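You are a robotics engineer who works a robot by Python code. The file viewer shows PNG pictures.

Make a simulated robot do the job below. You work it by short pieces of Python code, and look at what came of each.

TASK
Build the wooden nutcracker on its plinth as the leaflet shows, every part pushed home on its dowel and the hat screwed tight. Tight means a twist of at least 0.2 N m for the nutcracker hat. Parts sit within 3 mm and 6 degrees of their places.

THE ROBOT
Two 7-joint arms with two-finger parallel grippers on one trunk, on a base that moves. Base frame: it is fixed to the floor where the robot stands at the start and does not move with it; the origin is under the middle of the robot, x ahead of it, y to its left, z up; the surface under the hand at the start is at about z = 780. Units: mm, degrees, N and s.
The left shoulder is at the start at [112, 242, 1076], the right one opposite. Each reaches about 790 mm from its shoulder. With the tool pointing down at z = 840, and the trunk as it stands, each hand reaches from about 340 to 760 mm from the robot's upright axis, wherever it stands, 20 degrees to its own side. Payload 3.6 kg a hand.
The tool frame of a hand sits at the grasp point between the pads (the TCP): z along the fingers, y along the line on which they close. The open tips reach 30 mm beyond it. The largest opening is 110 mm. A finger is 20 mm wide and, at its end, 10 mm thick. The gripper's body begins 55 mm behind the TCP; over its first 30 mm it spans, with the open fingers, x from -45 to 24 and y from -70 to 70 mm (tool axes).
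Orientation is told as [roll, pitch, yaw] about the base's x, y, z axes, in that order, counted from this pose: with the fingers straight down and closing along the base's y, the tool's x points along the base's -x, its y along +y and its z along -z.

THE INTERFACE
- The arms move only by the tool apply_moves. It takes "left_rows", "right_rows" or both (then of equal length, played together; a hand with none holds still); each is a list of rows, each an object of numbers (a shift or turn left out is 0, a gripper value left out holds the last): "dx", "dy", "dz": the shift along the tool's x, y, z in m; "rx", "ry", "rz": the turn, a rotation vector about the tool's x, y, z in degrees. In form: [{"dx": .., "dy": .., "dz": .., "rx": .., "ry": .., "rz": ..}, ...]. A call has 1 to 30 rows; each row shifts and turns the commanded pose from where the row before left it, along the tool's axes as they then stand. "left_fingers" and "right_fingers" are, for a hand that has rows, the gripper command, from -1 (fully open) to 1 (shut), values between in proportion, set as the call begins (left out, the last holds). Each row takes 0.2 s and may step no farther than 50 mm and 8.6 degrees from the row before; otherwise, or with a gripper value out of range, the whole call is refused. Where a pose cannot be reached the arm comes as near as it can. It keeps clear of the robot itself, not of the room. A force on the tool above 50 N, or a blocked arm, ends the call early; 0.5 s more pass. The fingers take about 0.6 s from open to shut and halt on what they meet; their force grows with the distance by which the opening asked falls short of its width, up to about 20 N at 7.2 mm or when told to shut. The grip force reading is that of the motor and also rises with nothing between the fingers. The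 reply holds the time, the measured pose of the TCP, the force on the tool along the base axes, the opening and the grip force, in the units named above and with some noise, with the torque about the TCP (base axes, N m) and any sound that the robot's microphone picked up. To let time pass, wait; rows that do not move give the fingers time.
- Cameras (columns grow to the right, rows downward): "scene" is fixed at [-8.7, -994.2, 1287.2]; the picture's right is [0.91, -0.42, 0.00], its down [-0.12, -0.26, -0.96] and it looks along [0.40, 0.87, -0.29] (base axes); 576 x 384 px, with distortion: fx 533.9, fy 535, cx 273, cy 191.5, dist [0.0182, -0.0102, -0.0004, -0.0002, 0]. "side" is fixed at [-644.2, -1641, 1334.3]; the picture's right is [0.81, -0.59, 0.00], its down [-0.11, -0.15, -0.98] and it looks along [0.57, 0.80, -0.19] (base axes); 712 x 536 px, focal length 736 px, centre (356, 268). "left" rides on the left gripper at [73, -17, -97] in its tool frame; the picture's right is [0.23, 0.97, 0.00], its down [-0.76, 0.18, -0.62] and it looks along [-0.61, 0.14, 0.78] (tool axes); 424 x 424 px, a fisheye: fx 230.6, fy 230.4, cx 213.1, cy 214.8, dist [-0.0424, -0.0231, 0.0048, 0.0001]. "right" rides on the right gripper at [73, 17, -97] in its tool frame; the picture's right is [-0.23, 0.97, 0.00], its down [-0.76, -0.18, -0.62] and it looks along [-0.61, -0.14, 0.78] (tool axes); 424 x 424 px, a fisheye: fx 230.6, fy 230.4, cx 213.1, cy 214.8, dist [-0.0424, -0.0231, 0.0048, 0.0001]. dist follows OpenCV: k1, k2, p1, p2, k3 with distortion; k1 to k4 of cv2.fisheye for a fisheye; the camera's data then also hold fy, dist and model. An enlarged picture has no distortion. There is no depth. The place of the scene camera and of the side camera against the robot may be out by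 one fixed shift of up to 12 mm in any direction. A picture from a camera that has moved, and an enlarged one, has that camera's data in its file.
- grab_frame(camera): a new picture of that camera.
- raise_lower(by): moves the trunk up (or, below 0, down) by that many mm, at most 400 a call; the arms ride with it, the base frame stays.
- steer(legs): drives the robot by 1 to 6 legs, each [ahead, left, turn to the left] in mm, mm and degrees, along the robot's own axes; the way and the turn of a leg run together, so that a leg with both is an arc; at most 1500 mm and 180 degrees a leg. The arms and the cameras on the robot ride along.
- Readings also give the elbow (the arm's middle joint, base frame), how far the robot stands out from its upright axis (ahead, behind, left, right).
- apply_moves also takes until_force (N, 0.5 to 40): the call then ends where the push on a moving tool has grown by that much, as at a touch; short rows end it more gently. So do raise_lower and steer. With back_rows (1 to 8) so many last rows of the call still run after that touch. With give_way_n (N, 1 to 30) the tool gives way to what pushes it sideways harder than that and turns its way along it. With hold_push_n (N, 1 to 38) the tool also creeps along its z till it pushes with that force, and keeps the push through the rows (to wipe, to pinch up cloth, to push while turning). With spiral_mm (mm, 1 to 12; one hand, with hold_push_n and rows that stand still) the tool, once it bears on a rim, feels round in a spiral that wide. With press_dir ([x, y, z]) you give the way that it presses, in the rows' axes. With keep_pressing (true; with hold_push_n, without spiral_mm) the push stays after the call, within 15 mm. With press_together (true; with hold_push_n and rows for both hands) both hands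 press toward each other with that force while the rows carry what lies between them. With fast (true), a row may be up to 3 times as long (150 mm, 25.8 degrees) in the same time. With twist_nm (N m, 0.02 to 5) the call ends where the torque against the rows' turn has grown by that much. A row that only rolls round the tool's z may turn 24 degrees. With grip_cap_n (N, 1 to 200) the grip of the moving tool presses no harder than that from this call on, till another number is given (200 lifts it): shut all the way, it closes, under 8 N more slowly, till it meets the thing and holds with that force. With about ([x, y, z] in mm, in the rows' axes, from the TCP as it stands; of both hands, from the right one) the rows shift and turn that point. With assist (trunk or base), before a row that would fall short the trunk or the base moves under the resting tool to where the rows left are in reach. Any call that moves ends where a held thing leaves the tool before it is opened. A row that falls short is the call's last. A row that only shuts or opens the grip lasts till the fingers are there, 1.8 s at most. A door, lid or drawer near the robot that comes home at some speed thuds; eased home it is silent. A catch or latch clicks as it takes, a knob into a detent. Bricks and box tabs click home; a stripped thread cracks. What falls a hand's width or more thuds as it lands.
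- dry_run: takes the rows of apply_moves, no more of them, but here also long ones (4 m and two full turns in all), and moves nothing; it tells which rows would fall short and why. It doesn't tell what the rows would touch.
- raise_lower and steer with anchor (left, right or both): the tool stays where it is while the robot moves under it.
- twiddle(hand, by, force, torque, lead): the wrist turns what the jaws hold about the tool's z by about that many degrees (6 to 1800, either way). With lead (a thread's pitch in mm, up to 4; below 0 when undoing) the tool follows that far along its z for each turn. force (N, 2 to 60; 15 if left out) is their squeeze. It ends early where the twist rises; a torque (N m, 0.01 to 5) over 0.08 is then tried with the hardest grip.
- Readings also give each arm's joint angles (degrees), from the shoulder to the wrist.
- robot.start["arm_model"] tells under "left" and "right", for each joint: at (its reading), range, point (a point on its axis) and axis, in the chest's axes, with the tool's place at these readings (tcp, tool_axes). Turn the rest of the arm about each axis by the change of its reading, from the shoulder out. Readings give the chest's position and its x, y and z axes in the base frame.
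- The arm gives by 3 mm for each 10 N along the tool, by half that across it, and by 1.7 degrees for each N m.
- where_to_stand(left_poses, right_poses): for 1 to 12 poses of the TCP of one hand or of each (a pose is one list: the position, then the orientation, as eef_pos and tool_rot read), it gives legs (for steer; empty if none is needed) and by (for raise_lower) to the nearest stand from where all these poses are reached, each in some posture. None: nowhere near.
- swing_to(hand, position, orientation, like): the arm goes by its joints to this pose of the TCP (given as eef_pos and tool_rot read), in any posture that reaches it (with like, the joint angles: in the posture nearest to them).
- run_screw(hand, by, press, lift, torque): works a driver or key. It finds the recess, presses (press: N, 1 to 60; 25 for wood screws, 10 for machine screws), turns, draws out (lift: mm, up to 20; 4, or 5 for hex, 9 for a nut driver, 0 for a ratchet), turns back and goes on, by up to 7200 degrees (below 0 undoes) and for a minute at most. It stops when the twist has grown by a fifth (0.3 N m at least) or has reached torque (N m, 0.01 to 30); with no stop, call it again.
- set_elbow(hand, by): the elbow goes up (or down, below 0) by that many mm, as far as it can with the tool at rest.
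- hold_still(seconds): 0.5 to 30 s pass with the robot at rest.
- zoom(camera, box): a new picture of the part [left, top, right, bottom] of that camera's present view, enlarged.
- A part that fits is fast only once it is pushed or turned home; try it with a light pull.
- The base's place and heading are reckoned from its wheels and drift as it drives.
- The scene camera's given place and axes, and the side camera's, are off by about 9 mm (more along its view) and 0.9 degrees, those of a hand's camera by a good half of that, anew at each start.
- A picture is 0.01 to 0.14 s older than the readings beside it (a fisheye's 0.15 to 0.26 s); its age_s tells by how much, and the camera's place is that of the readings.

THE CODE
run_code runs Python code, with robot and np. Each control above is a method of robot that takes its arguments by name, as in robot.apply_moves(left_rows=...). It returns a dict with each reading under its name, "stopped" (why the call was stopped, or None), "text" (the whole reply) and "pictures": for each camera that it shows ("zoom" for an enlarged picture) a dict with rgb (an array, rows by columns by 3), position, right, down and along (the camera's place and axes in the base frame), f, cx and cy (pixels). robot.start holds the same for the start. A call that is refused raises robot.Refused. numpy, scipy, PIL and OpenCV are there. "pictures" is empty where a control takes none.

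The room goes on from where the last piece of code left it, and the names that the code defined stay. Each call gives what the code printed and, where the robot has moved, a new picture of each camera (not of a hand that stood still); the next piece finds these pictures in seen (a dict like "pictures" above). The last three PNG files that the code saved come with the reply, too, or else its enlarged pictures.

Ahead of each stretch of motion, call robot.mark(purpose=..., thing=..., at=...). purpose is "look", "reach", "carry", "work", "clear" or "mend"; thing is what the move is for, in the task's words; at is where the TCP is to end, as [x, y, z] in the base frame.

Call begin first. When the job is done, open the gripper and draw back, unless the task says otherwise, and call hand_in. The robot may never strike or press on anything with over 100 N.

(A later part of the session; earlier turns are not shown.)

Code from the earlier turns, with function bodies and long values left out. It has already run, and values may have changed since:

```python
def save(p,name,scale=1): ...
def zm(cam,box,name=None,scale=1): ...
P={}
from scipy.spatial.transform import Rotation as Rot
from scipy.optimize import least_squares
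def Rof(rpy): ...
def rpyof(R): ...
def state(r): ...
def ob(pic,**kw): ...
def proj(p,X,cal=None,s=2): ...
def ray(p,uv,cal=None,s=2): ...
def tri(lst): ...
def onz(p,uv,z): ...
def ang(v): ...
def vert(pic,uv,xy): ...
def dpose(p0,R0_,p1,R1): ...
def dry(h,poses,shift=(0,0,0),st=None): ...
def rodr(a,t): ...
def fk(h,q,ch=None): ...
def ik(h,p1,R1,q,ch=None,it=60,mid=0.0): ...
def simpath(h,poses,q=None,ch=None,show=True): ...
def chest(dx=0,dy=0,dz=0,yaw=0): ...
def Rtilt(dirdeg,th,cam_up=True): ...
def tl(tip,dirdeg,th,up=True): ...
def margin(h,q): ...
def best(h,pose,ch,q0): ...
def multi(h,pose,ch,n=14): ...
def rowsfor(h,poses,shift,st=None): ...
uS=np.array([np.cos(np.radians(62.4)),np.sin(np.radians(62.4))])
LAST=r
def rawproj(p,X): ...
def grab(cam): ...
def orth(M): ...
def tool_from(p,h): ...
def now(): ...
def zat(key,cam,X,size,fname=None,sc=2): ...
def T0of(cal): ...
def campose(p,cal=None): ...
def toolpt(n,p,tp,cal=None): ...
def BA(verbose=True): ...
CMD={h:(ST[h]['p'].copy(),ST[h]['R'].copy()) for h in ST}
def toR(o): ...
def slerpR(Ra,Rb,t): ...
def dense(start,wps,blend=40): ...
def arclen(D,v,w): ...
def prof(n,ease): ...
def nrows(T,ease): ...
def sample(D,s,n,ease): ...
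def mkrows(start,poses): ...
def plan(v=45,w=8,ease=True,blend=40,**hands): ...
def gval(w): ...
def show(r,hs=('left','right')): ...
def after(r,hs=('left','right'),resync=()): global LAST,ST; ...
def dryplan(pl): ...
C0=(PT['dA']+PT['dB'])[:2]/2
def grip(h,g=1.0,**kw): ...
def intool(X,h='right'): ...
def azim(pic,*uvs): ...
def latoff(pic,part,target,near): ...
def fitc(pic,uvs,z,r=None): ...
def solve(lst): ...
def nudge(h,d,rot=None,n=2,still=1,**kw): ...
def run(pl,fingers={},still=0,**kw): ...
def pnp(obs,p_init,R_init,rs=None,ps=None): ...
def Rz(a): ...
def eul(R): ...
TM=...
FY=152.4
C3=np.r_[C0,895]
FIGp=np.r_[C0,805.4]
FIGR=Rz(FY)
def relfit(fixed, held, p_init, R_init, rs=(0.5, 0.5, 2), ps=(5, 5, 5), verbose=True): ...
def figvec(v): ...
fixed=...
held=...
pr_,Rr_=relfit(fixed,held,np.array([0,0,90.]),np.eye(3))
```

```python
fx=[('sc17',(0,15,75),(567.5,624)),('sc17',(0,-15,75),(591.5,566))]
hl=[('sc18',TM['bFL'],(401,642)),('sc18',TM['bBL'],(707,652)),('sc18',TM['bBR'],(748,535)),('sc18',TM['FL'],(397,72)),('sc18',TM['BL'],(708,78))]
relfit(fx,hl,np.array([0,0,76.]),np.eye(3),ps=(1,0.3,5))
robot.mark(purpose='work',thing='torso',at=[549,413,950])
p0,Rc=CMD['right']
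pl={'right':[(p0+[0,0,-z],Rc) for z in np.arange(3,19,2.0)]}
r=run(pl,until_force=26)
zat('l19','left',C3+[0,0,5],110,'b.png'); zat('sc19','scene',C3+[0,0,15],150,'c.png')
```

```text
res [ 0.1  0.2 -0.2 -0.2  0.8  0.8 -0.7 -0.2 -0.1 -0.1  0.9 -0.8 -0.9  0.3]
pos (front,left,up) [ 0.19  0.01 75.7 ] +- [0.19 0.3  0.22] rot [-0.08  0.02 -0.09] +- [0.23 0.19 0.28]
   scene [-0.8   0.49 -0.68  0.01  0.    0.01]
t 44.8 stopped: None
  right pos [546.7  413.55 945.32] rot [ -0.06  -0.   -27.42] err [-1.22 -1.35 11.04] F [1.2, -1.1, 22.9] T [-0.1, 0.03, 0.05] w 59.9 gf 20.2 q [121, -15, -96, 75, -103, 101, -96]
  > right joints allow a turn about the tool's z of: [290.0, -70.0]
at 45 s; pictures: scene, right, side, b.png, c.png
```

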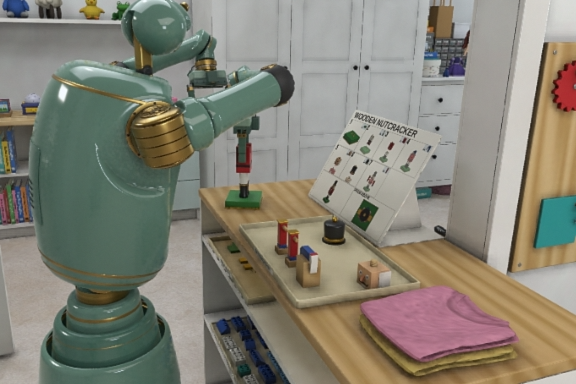

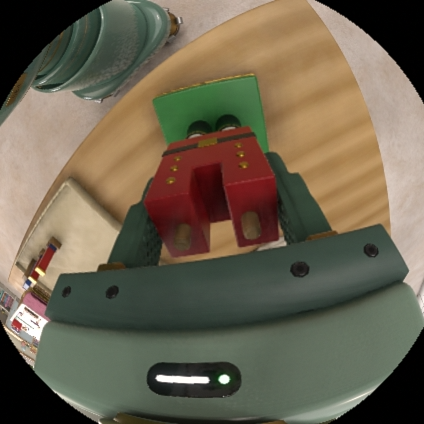

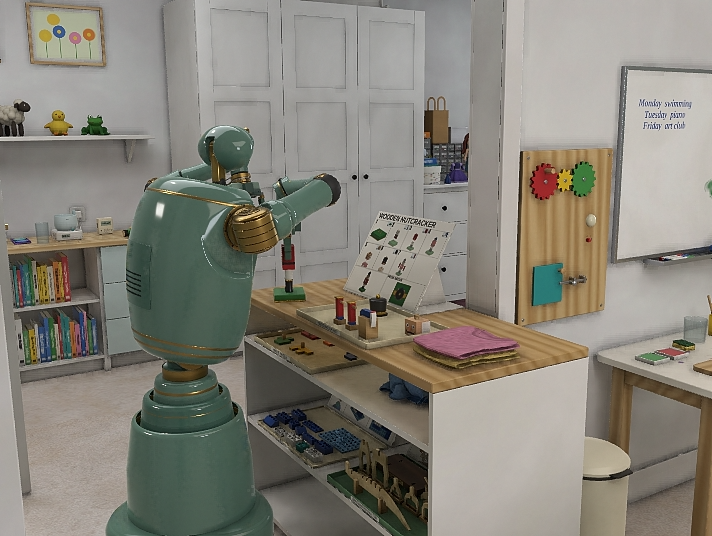

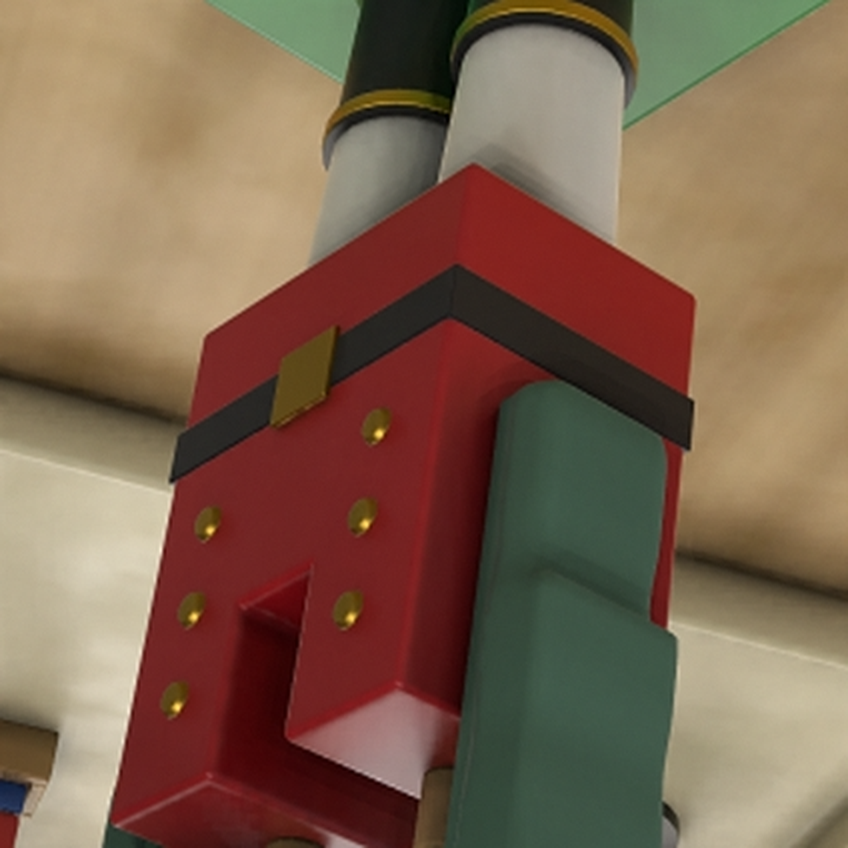

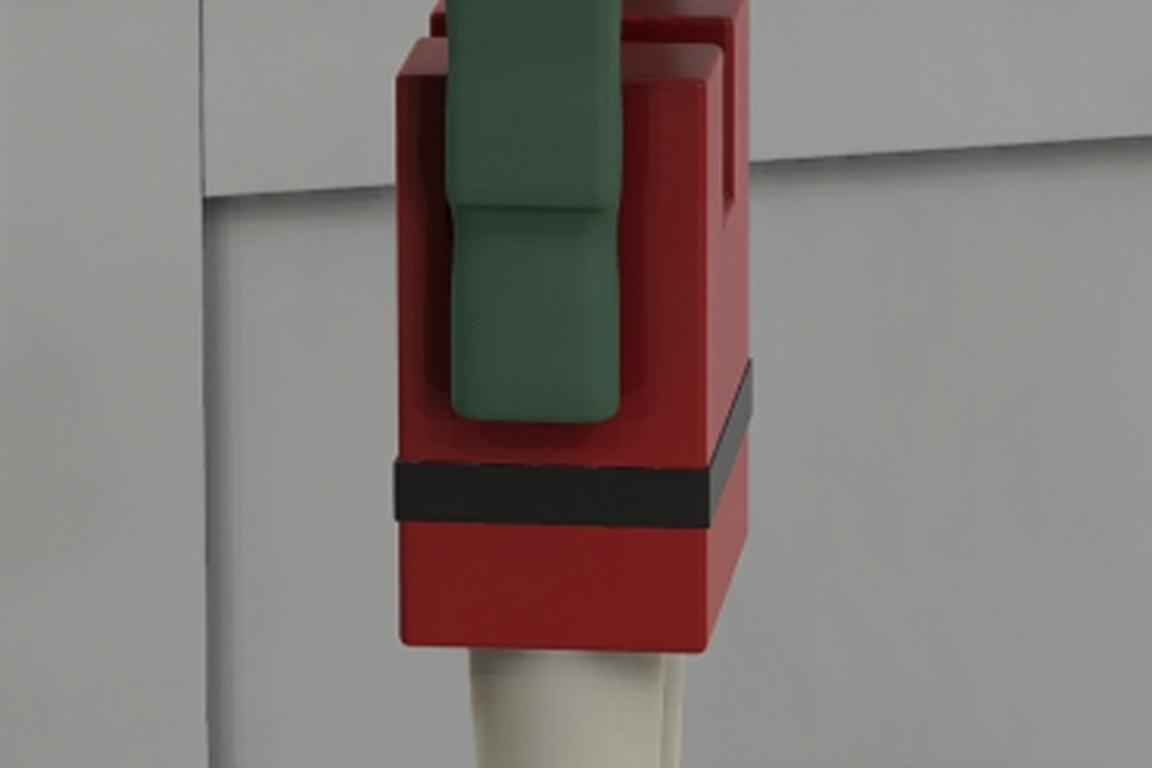

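```python
print(LAST['text'][-300:])
robot.mark(purpose='work',thing='torso',at=[548,413,947])
r=nudge('right',[0,0,12.8],n=4,still=3)
zat('sc20','scene',C3+[0,0,15],150,'c.png')
```

```text
urn about the tool's z of: [290.0, -70.0]
trunk travel left (down, up): [-196.0, 568.0]
robot x, y, heading: [119.3, 258.8, -0.1]
stands out: [489.0, 312.0, 614.0, 308.0]
chest position: [209.7, 258.4, 1082.5]
chest axes: [[0.9667, -0.0011, -0.2559], [0.0013, 1.0, 0.0003], [0.2559, -0.0006, 0.9667]]
t 46.3 stopped: None
  right pos [547.65 414.41 947.4 ] rot [ -0.23   0.06 -27.44] err [-0.27 -0.49  0.31] F [0.6, -1.5, -1.2] T [-0.04, -0.01, -0.01] w 60.0 gf 20.2 q [122, -15, -96, 75, -103, 101, -96]
  > right joints allow a turn about the tool's z of: [290.0, -70.0]
  moved [0.95 0.86 2.07] reading [549.0, 413.9, 947.7] chest [211.2, 259.6, 1081.2]
at 46 s; pictures: scene, side, c.png
```

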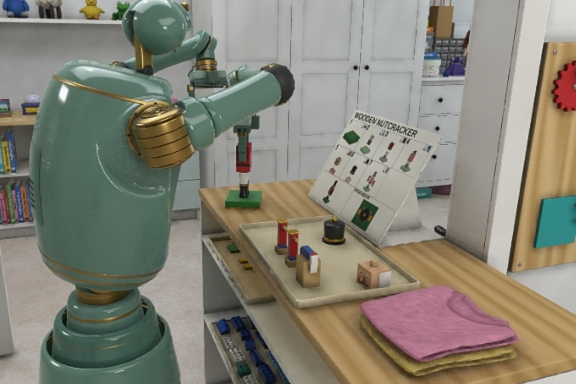

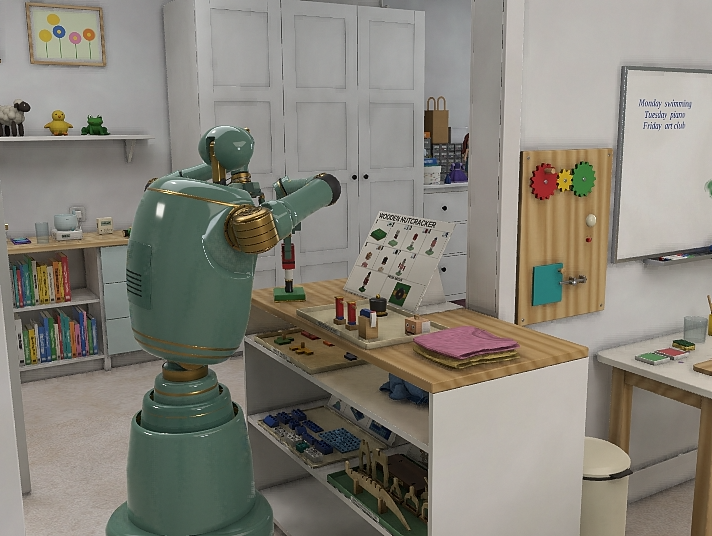

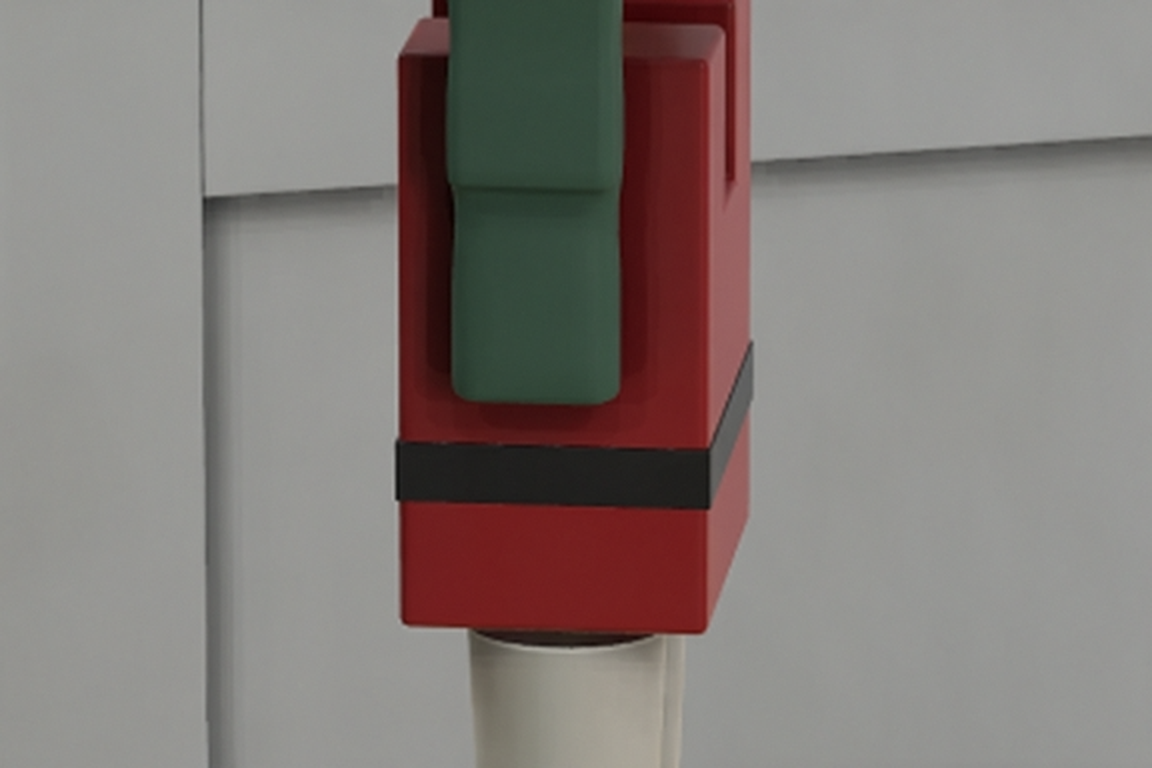

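```python
robot.mark(purpose='mend',thing='torso',at=[548,414,990])
r=nudge('right',[0,0,-2.8],n=1,still=0)
r=grip('right',gval(68))
p0,Rc=CMD['right']
r=run(plan(v=25,right=[(p0+figvec([-1.2,0,0])+[0,0,48],Rc)]))
r=grip('right',gval(45))
T3=np.r_[C0,957]
zat('r21','right',T3,90,'a.png'); zat('l21','left',T3,110,'b.png'); zat('sc21','scene',T3+[0,0,-25],170,'c.png')
```

```text
t 46.8 stopped: None
  right pos [548.92 413.96 945.75] rot [ -0.16   0.16 -27.47] err [ 1.   -0.94  1.46] F [-0.6, -1.8, 0.2] T [-0.04, 0.07, 0.02] w 60.0 gf 20.3 q [121, -15, -97, 75, -103, 101, -96]
  > right joints allow a turn about the tool's z of: [290.0, -70.0]
  moved [ 1.27 -0.45 -1.65] reading [548.8, 413.9, 945.4] chest [211.1, 259.6, 1081.2]
t 47.5 stopped: None
  right pos [548.36 416.15 945.18] rot [ -0.14   0.13 -27.39] err [0.44 1.25 0.89] F [-0.2, -0.5, -0.6] T [0.0, 0.02, 0.02] w 68.1 gf 0.1 q [121, -15, -97, 74, -103, 101, -96]
  > right joints allow a turn about the tool's z of: [290.0, -70.0]
t 48.6 stopped: None
  right pos [549.09 412.67 992.37] rot [ -0.19   0.23 -27.48] err [ 0.11 -1.67  0.08] F [0.5, 0.0, 0.5] T [0.01, 0.0, 0.03] w 68.1 gf 0.1 q [127, -15, -94, 72, -100, 106, -100]
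  > right joints allow a turn about the tool's z of: [290.0, -70.0]
t 49.3 stopped: None
  right pos [548.87 412.83 992.37] rot [ -0.22   0.23 -27.48] err [-0.12 -1.51  0.09] F [0.1, -0.1, 0.0] T [-0.01, -0.01, 0.04] w 45.0 gf 0.1 q [127, -15, -94, 72, -100, 106, -100]
  > right joints allow a turn about the tool's z of: [290.0, -70.0]
at 49 s; pictures: scene, right, side, a.png, b.png, c.png
```

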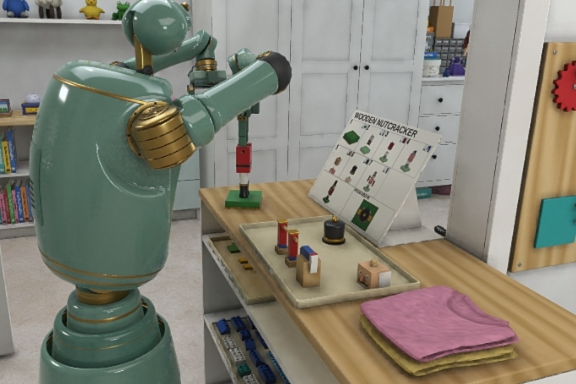

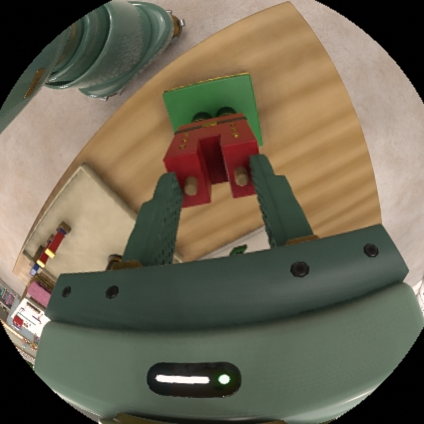

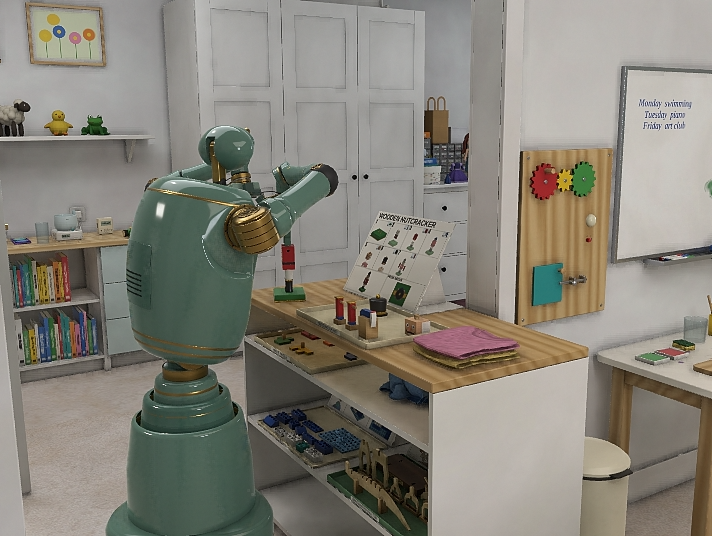

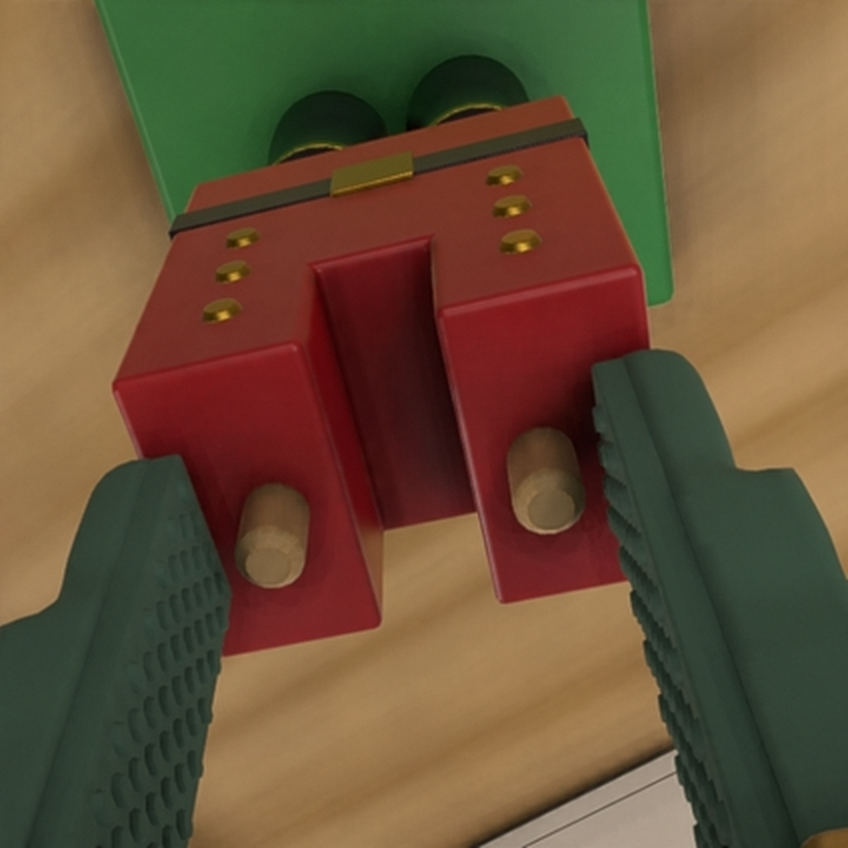

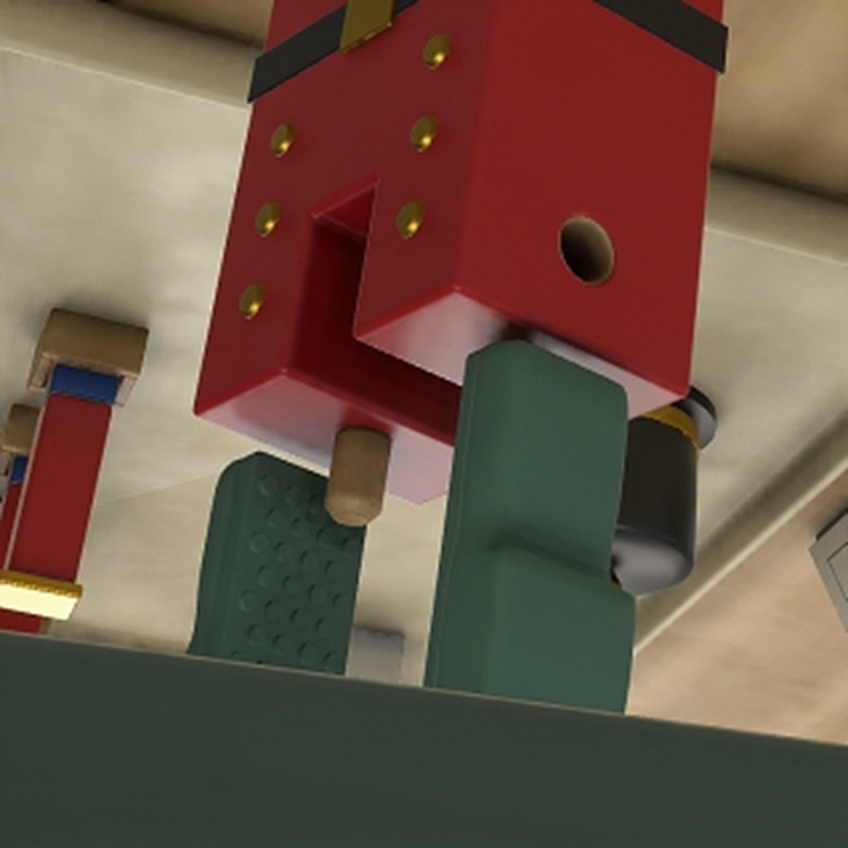

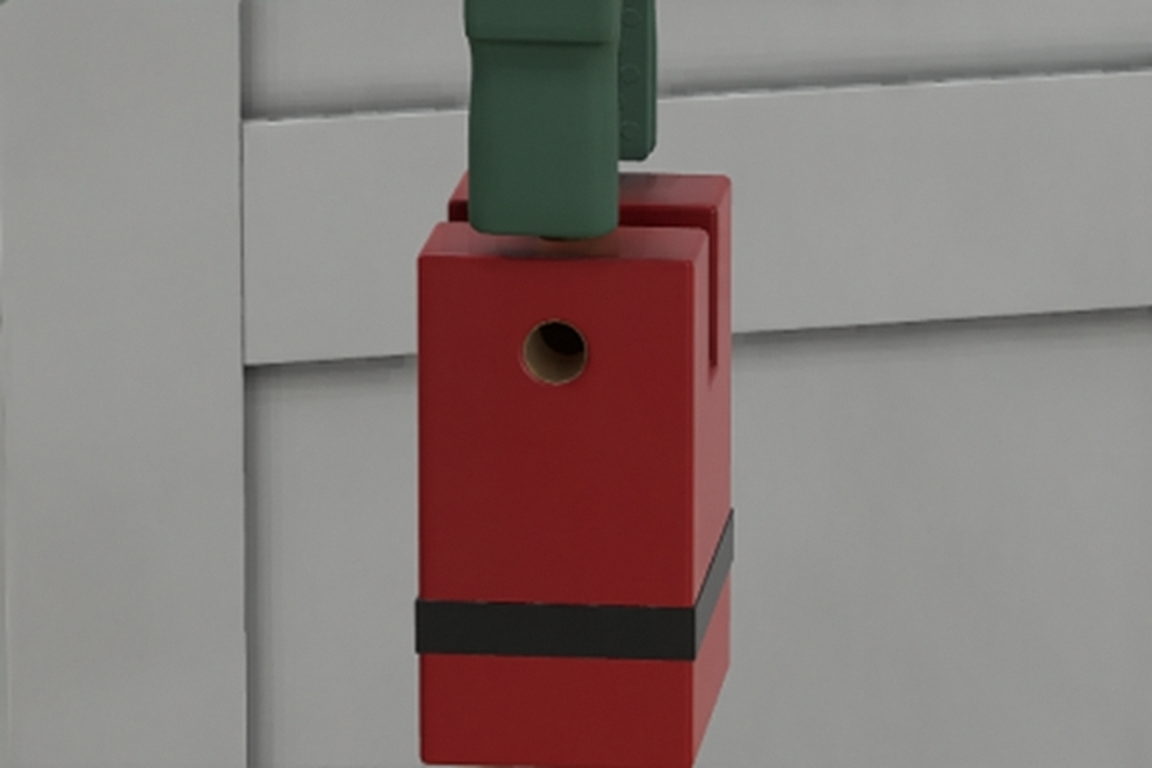

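```python
robot.mark(purpose='work',thing='torso',at=[549,413,987])
p0,Rc=CMD['right']; corr=figvec([-1.5,0,0])
pl={'right':[(p0+corr+[0,0,-z],Rc) for z in np.arange(2.5,29,2.0)]}
r=run(pl,until_force=35)
zat('sc22','scene',C3+[0,0,15],150,'c.png')
```

```text
t 52.1 stopped: stopped in row 11 (right hand): the force on the tool changed by as much as was asked; the commanded pose now lies on the row's line, as far along as the tool got
  right pos [552.02 413.35 987.25] rot [  0.08  -0.14 -27.51] err [ 1.71 -0.29 23.46] F [1.0, -0.4, 4.2] T [-0.11, -0.03, 0.01] w 45.0 gf 0.0 q [126, -15, -95, 72, -100, 105, -100]
  > right joints allow a turn about the tool's z of: [290.0, -70.0]
  > stopped in row 11 (right hand): the force on the tool changed by as much as was asked; the commanded pose now lies on the row's line, as far along as the tool got
at 52 s; pictures: scene, right, side, c.png
```

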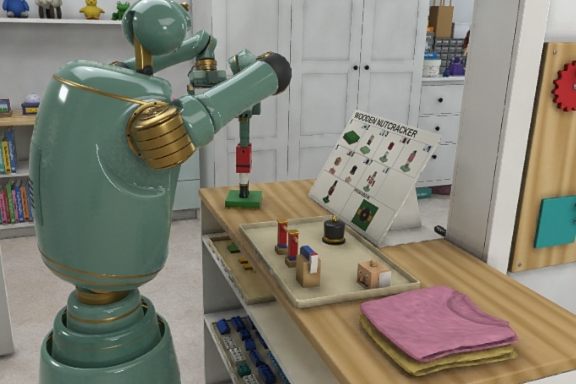

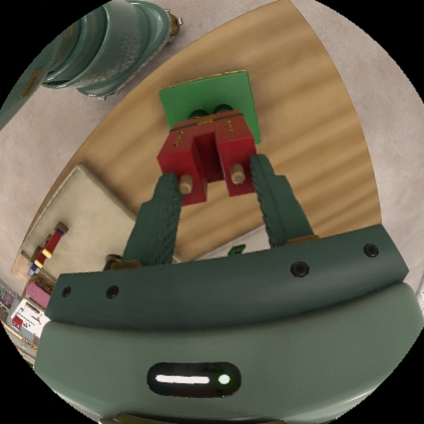

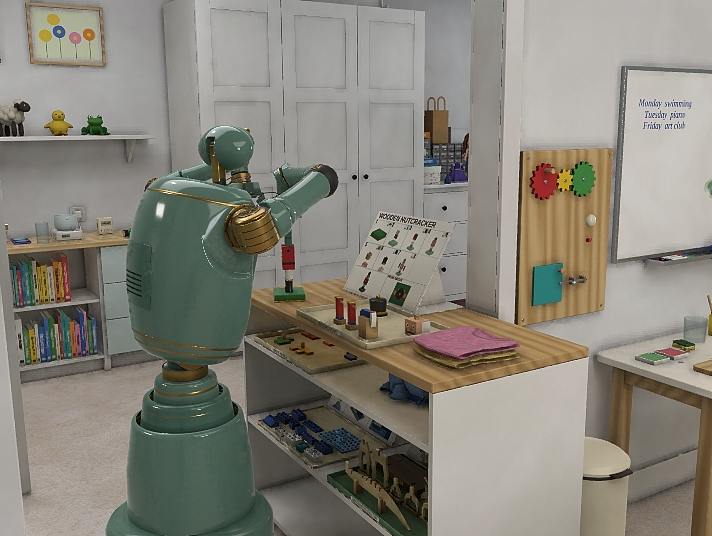

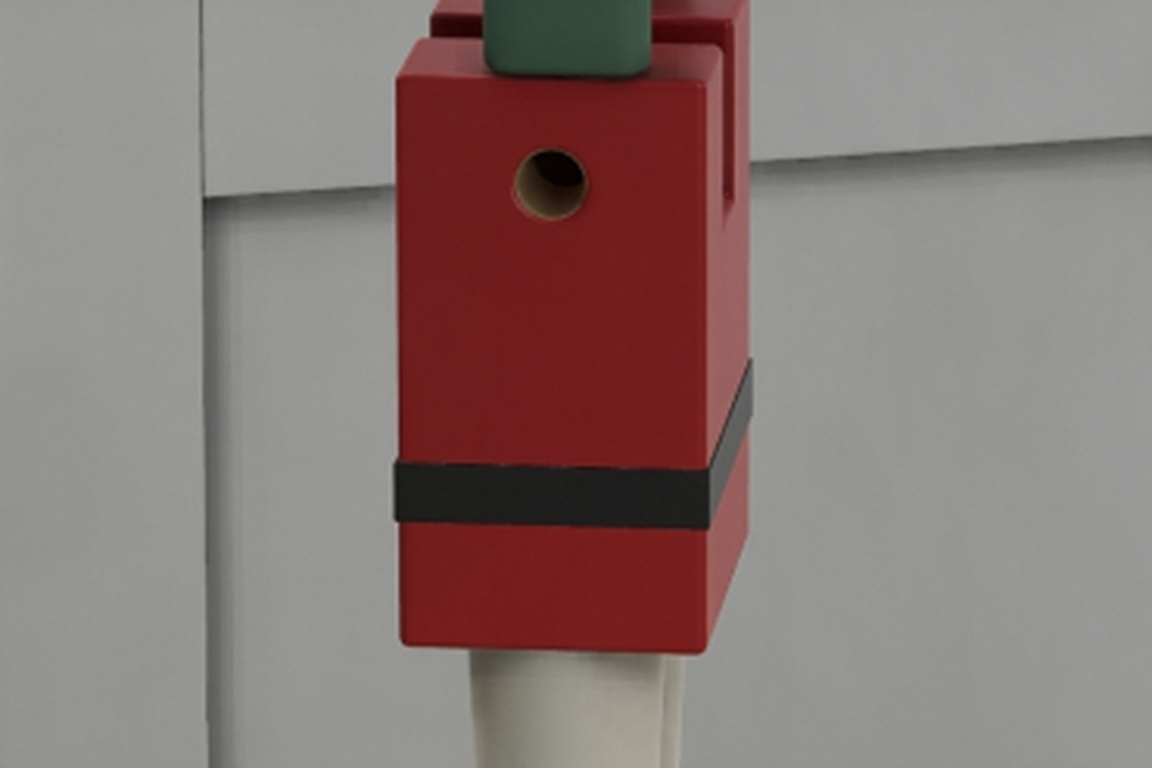

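```python
print(CMD['right'][0])
robot.mark(purpose='work',thing='torso',at=[551,413,990])
r=grip('right',1.0)
r=nudge('right',[0,0,4.0],n=2,still=3)
zat('sc23','scene',C3+[0,0,15],150,'c.png')
```

```text
[550.31 413.65 987.73]
t 52.6 stopped: None
  right pos [551.02 411.37 988.33] rot [  0.05  -0.12 -27.57] err [ 0.71 -2.28  0.61] F [0.7, -0.8, 4.8] T [-0.02, -0.06, -0.01] w 38.9 gf 20.3 q [126, -15, -95, 73, -100, 105, -99]
  > right joints allow a turn about the tool's z of: [290.0, -70.0]
t 53.7 stopped: None
  right pos [550.27 411.72 992.43] rot [ -0.16  -0.14 -27.58] err [-0.04 -1.93  0.7 ] F [-0.2, -0.6, -0.7] T [-0.05, 0.0, 0.02] w 38.9 gf 20.0 q [127, -15, -94, 72, -100, 105, -100]
  > right joints allow a turn about the tool's z of: [290.0, -70.0]
  moved [-0.75  0.35  4.09] reading [550.1, 413.3, 990.0] chest [211.3, 259.7, 1081.2]
at 54 s; pictures: scene, right, side, c.png
```

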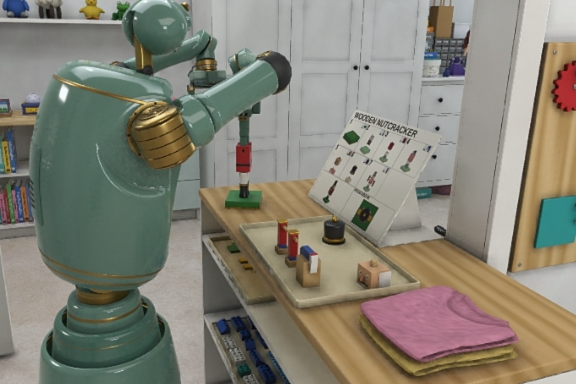

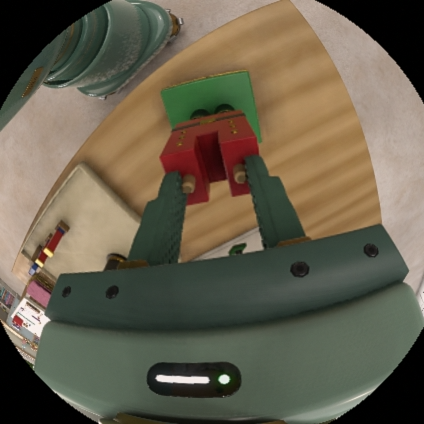

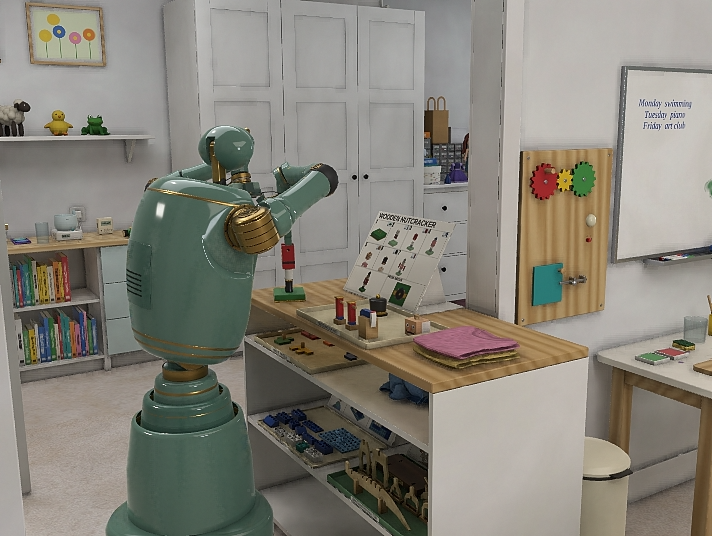

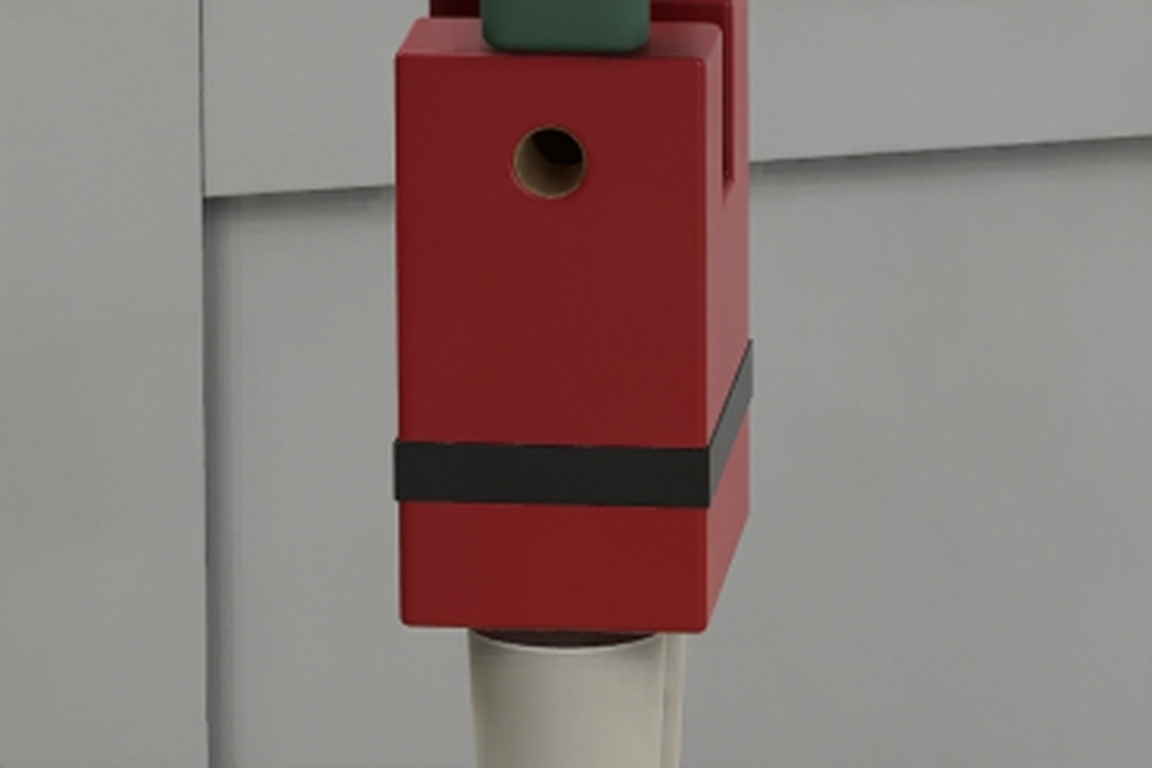

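```python
robot.mark(purpose='work',thing='torso',at=[550,413,987])
p0,Rc=CMD['right']
r=run({'right':[(p0,Rc)]*10},hold_push_n=38)
zat('sc24','scene',C3+[0,0,15],150,'c.png'); print(r['text'])
```

```text
t 55.9 stopped: None
  right pos [550.39 412.12 988.08] rot [ -0.02  -0.14 -27.69] err [ 0.08 -1.52 -3.64] F [3.9, 0.2, 40.5] T [-0.37, 0.13, 0.1] w 38.9 gf 20.1 q [126, -15, -95, 72, -100, 105, -100]
  > right joints allow a turn about the tool's z of: [290.0, -70.0]
time: 55.9
left_eef_pos: [530.7, 644.2, 1045.6]
left_tool_rot: [-0.1, -19.6, -85.9]
left_ft_force: [0.0, -0.7, 0.2]
left_mean force: [0.02, -0.02, -0.07]
left_ft_torque: [0.02, 0.02, 0.0]
left_grip_width: 110.4
left_finger_force: 0.0
left_joint angles: [166.3, 83.2, -127.9, 110.6, 163.4, -122.0, -12.1]
left_elbow: [275.4, 809.2, 1121.0]
right_eef_pos: [550.4, 414.2, 988.6]
right_tool_rot: [0.1, -0.1, -27.7]
right_ft_force: [3.9, 0.2, 40.5]
right_mean force: [3.26, -0.88, 30.47]
right_ft_torque: [-0.37, 0.13, 0.1]
right_grip_width: 38.9
right_finger_force: 20.1
right_joint angles: [126.4, -15.2, -94.8, 72.2, -100.1, 105.0, -99.6]
right_elbow: [503.6, 124.3, 1183.1]
right joints allow a turn about the tool's z of: [290.0, -70.0]
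trunk travel left (down, up): [-196.0, 568.0]
robot x, y, heading: [119.4, 258.8, -0.1]
stands out: [491.0, 312.0, 614.0, 308.0]
chest position: [208.0, 260.2, 1083.6]
chest axes: [[0.9668, -0.0012, -0.2555], [0.0014, 1.0, 0.0006], [0.2555, -0.0009, 0.9668]]
at 56 s; pictures: scene, side, c.png
```

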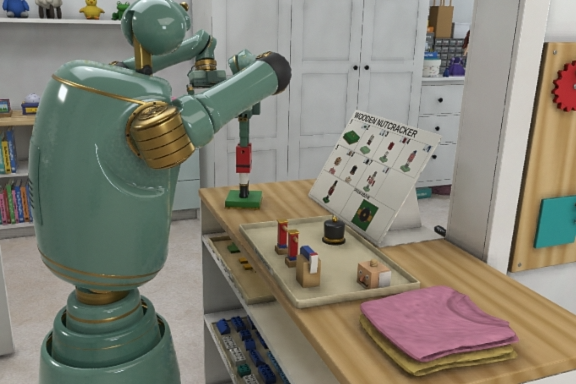

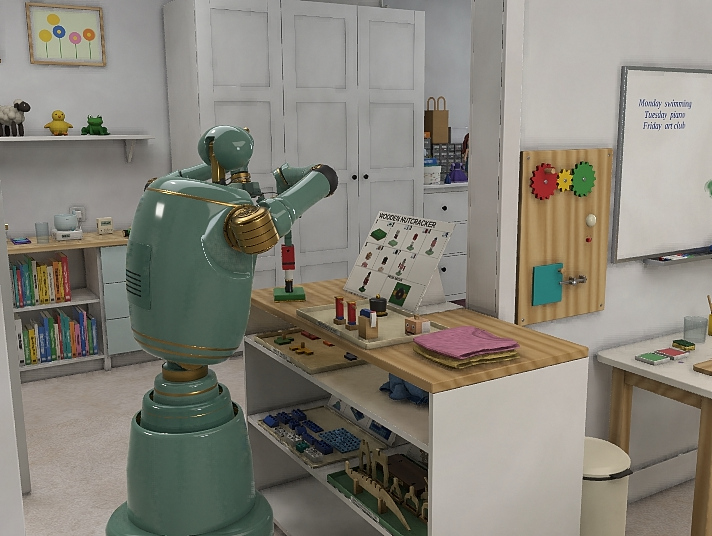

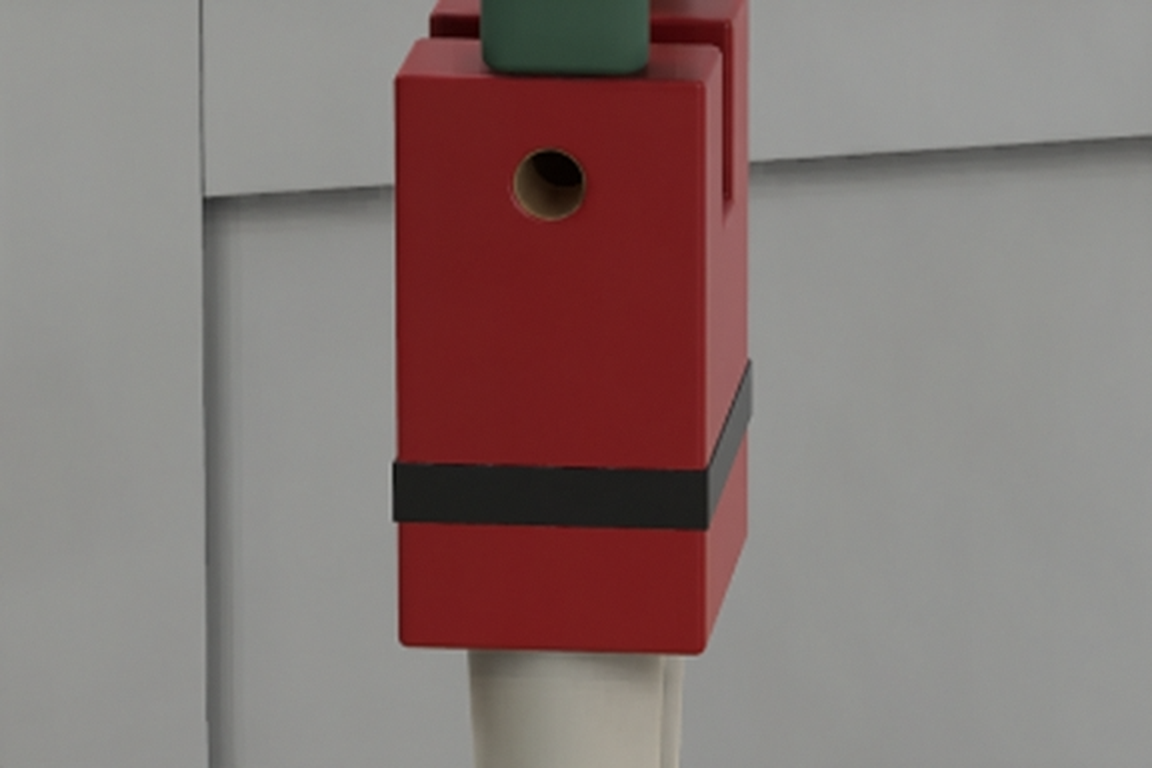

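```python
robot.mark(purpose='work',thing='torso',at=[550,414,987])
p0,Rc=CMD['right']; tip=p0+Rc@[0,0,30]; pl=[]
for i in range(1,5):
    R1=Rc@Rot.from_euler('x',1.3*i/4,degrees=True).as_matrix(); pl.append((tip+np.array([0.6,0.2,0])*i/4-R1@[0,0,30],R1))
r=run({'right':pl},still=3,hold_push_n=36)
zat('sc25','scene',C3+[0,0,15],150,'c.png'); print(r['right_mean force'] if 'right_mean force' in r else '')
```

```text
t 57.6 stopped: None
  right pos [550.27 412.42 989.16] rot [ -0.14  -0.17 -27.79] err [-1.04 -1.54  0.83] F [0.0, -3.9, 37.9] T [0.44, -0.14, 0.08] w 38.9 gf 20.6 q [126, -16, -95, 72, -100, 105, -100]
  > right joints allow a turn about the tool's z of: [290.0, -70.0]
[0.15, -3.42, 35.34]
at 58 s; pictures: scene, side, c.png
```

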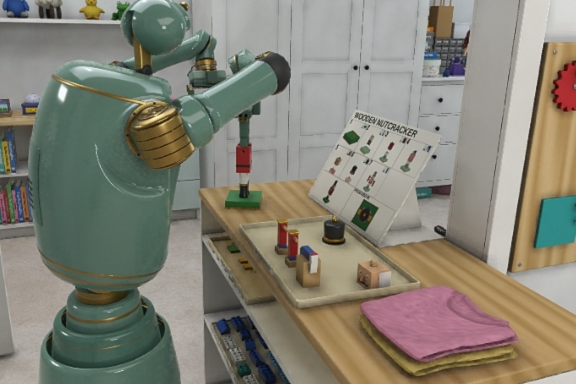

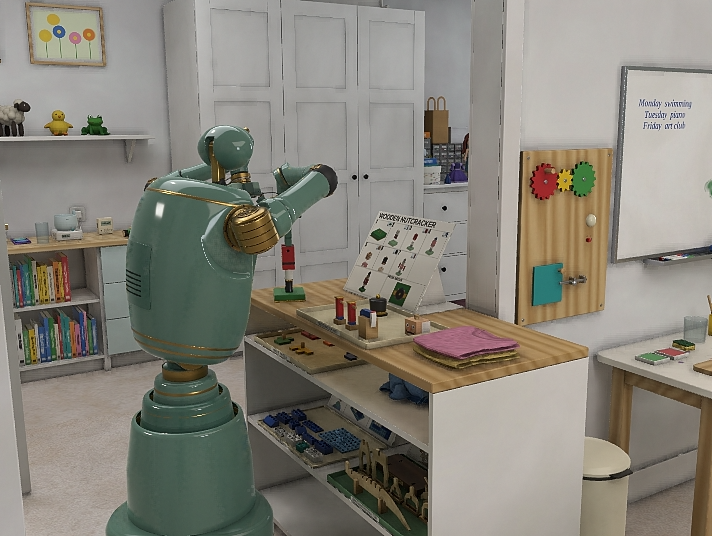

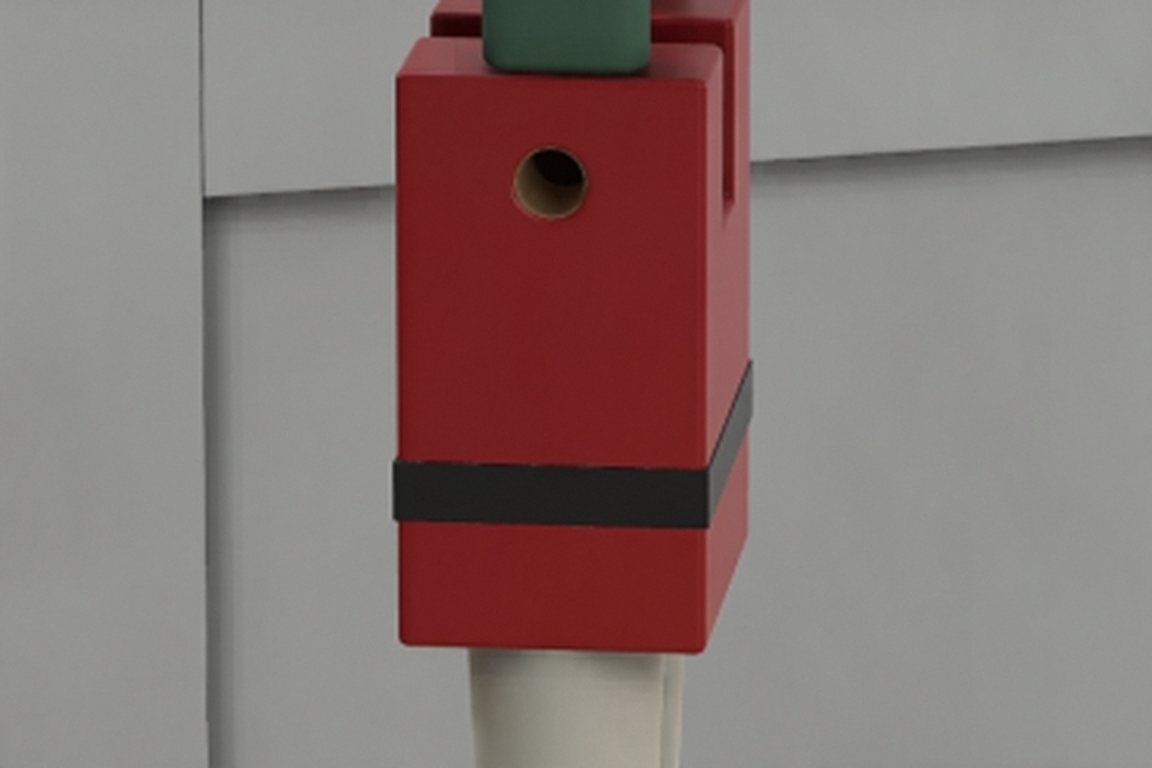

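```python
for k,uv in[('sc18',(551,493)),('sc19',(551,495)),('sc21',(556,631)),('sc22',(551,496)),('sc24',(549,497)),('sc25',(550,495))]:
    p=P[k]; im=p['rgb'].astype(float); u=int(uv[0]/2); col=im[:,u-15:u+15,0].mean(1); v0=int(uv[1]/2)
    seg=col[v0-25:v0+25]; g=np.gradient(seg)
    def sub(g):
        i=np.argmax(g); w=np.clip(g[i-2:i+3],0,None); return i+(w*np.arange(-2,3)).sum()/w.sum()
    vm=(sub(g)+sub(-g))/2+v0-25+0.5
    print(k,round(vm,2),vert(k,(2*u,2*vm),C0-30.5*uS)[0][2])
zat('lf1','scene',[815,150,960],150,'a.png'); 
p=robot.zoom(camera='scene',box=[385,135,425,178])['pictures']['zoom']; save(p,'a.png',2)
p=robot.zoom(camera='side',box=[372,222,432,262])['pictures']['zoom']; save(p,'b.png',2)
zat('l26','left',np.r_[C0,850],150,'c.png')
```

```text
sc18 246.35 902.7565115206878
sc19 247.55 902.4385470504027
sc21 315.19 902.3945831157167
sc22 248.01 902.3153857437396
sc24 248.12 902.2864326957122
sc25 247.59 902.4261775007162
at 58 s; pictures: a.png, b.png, c.png
```

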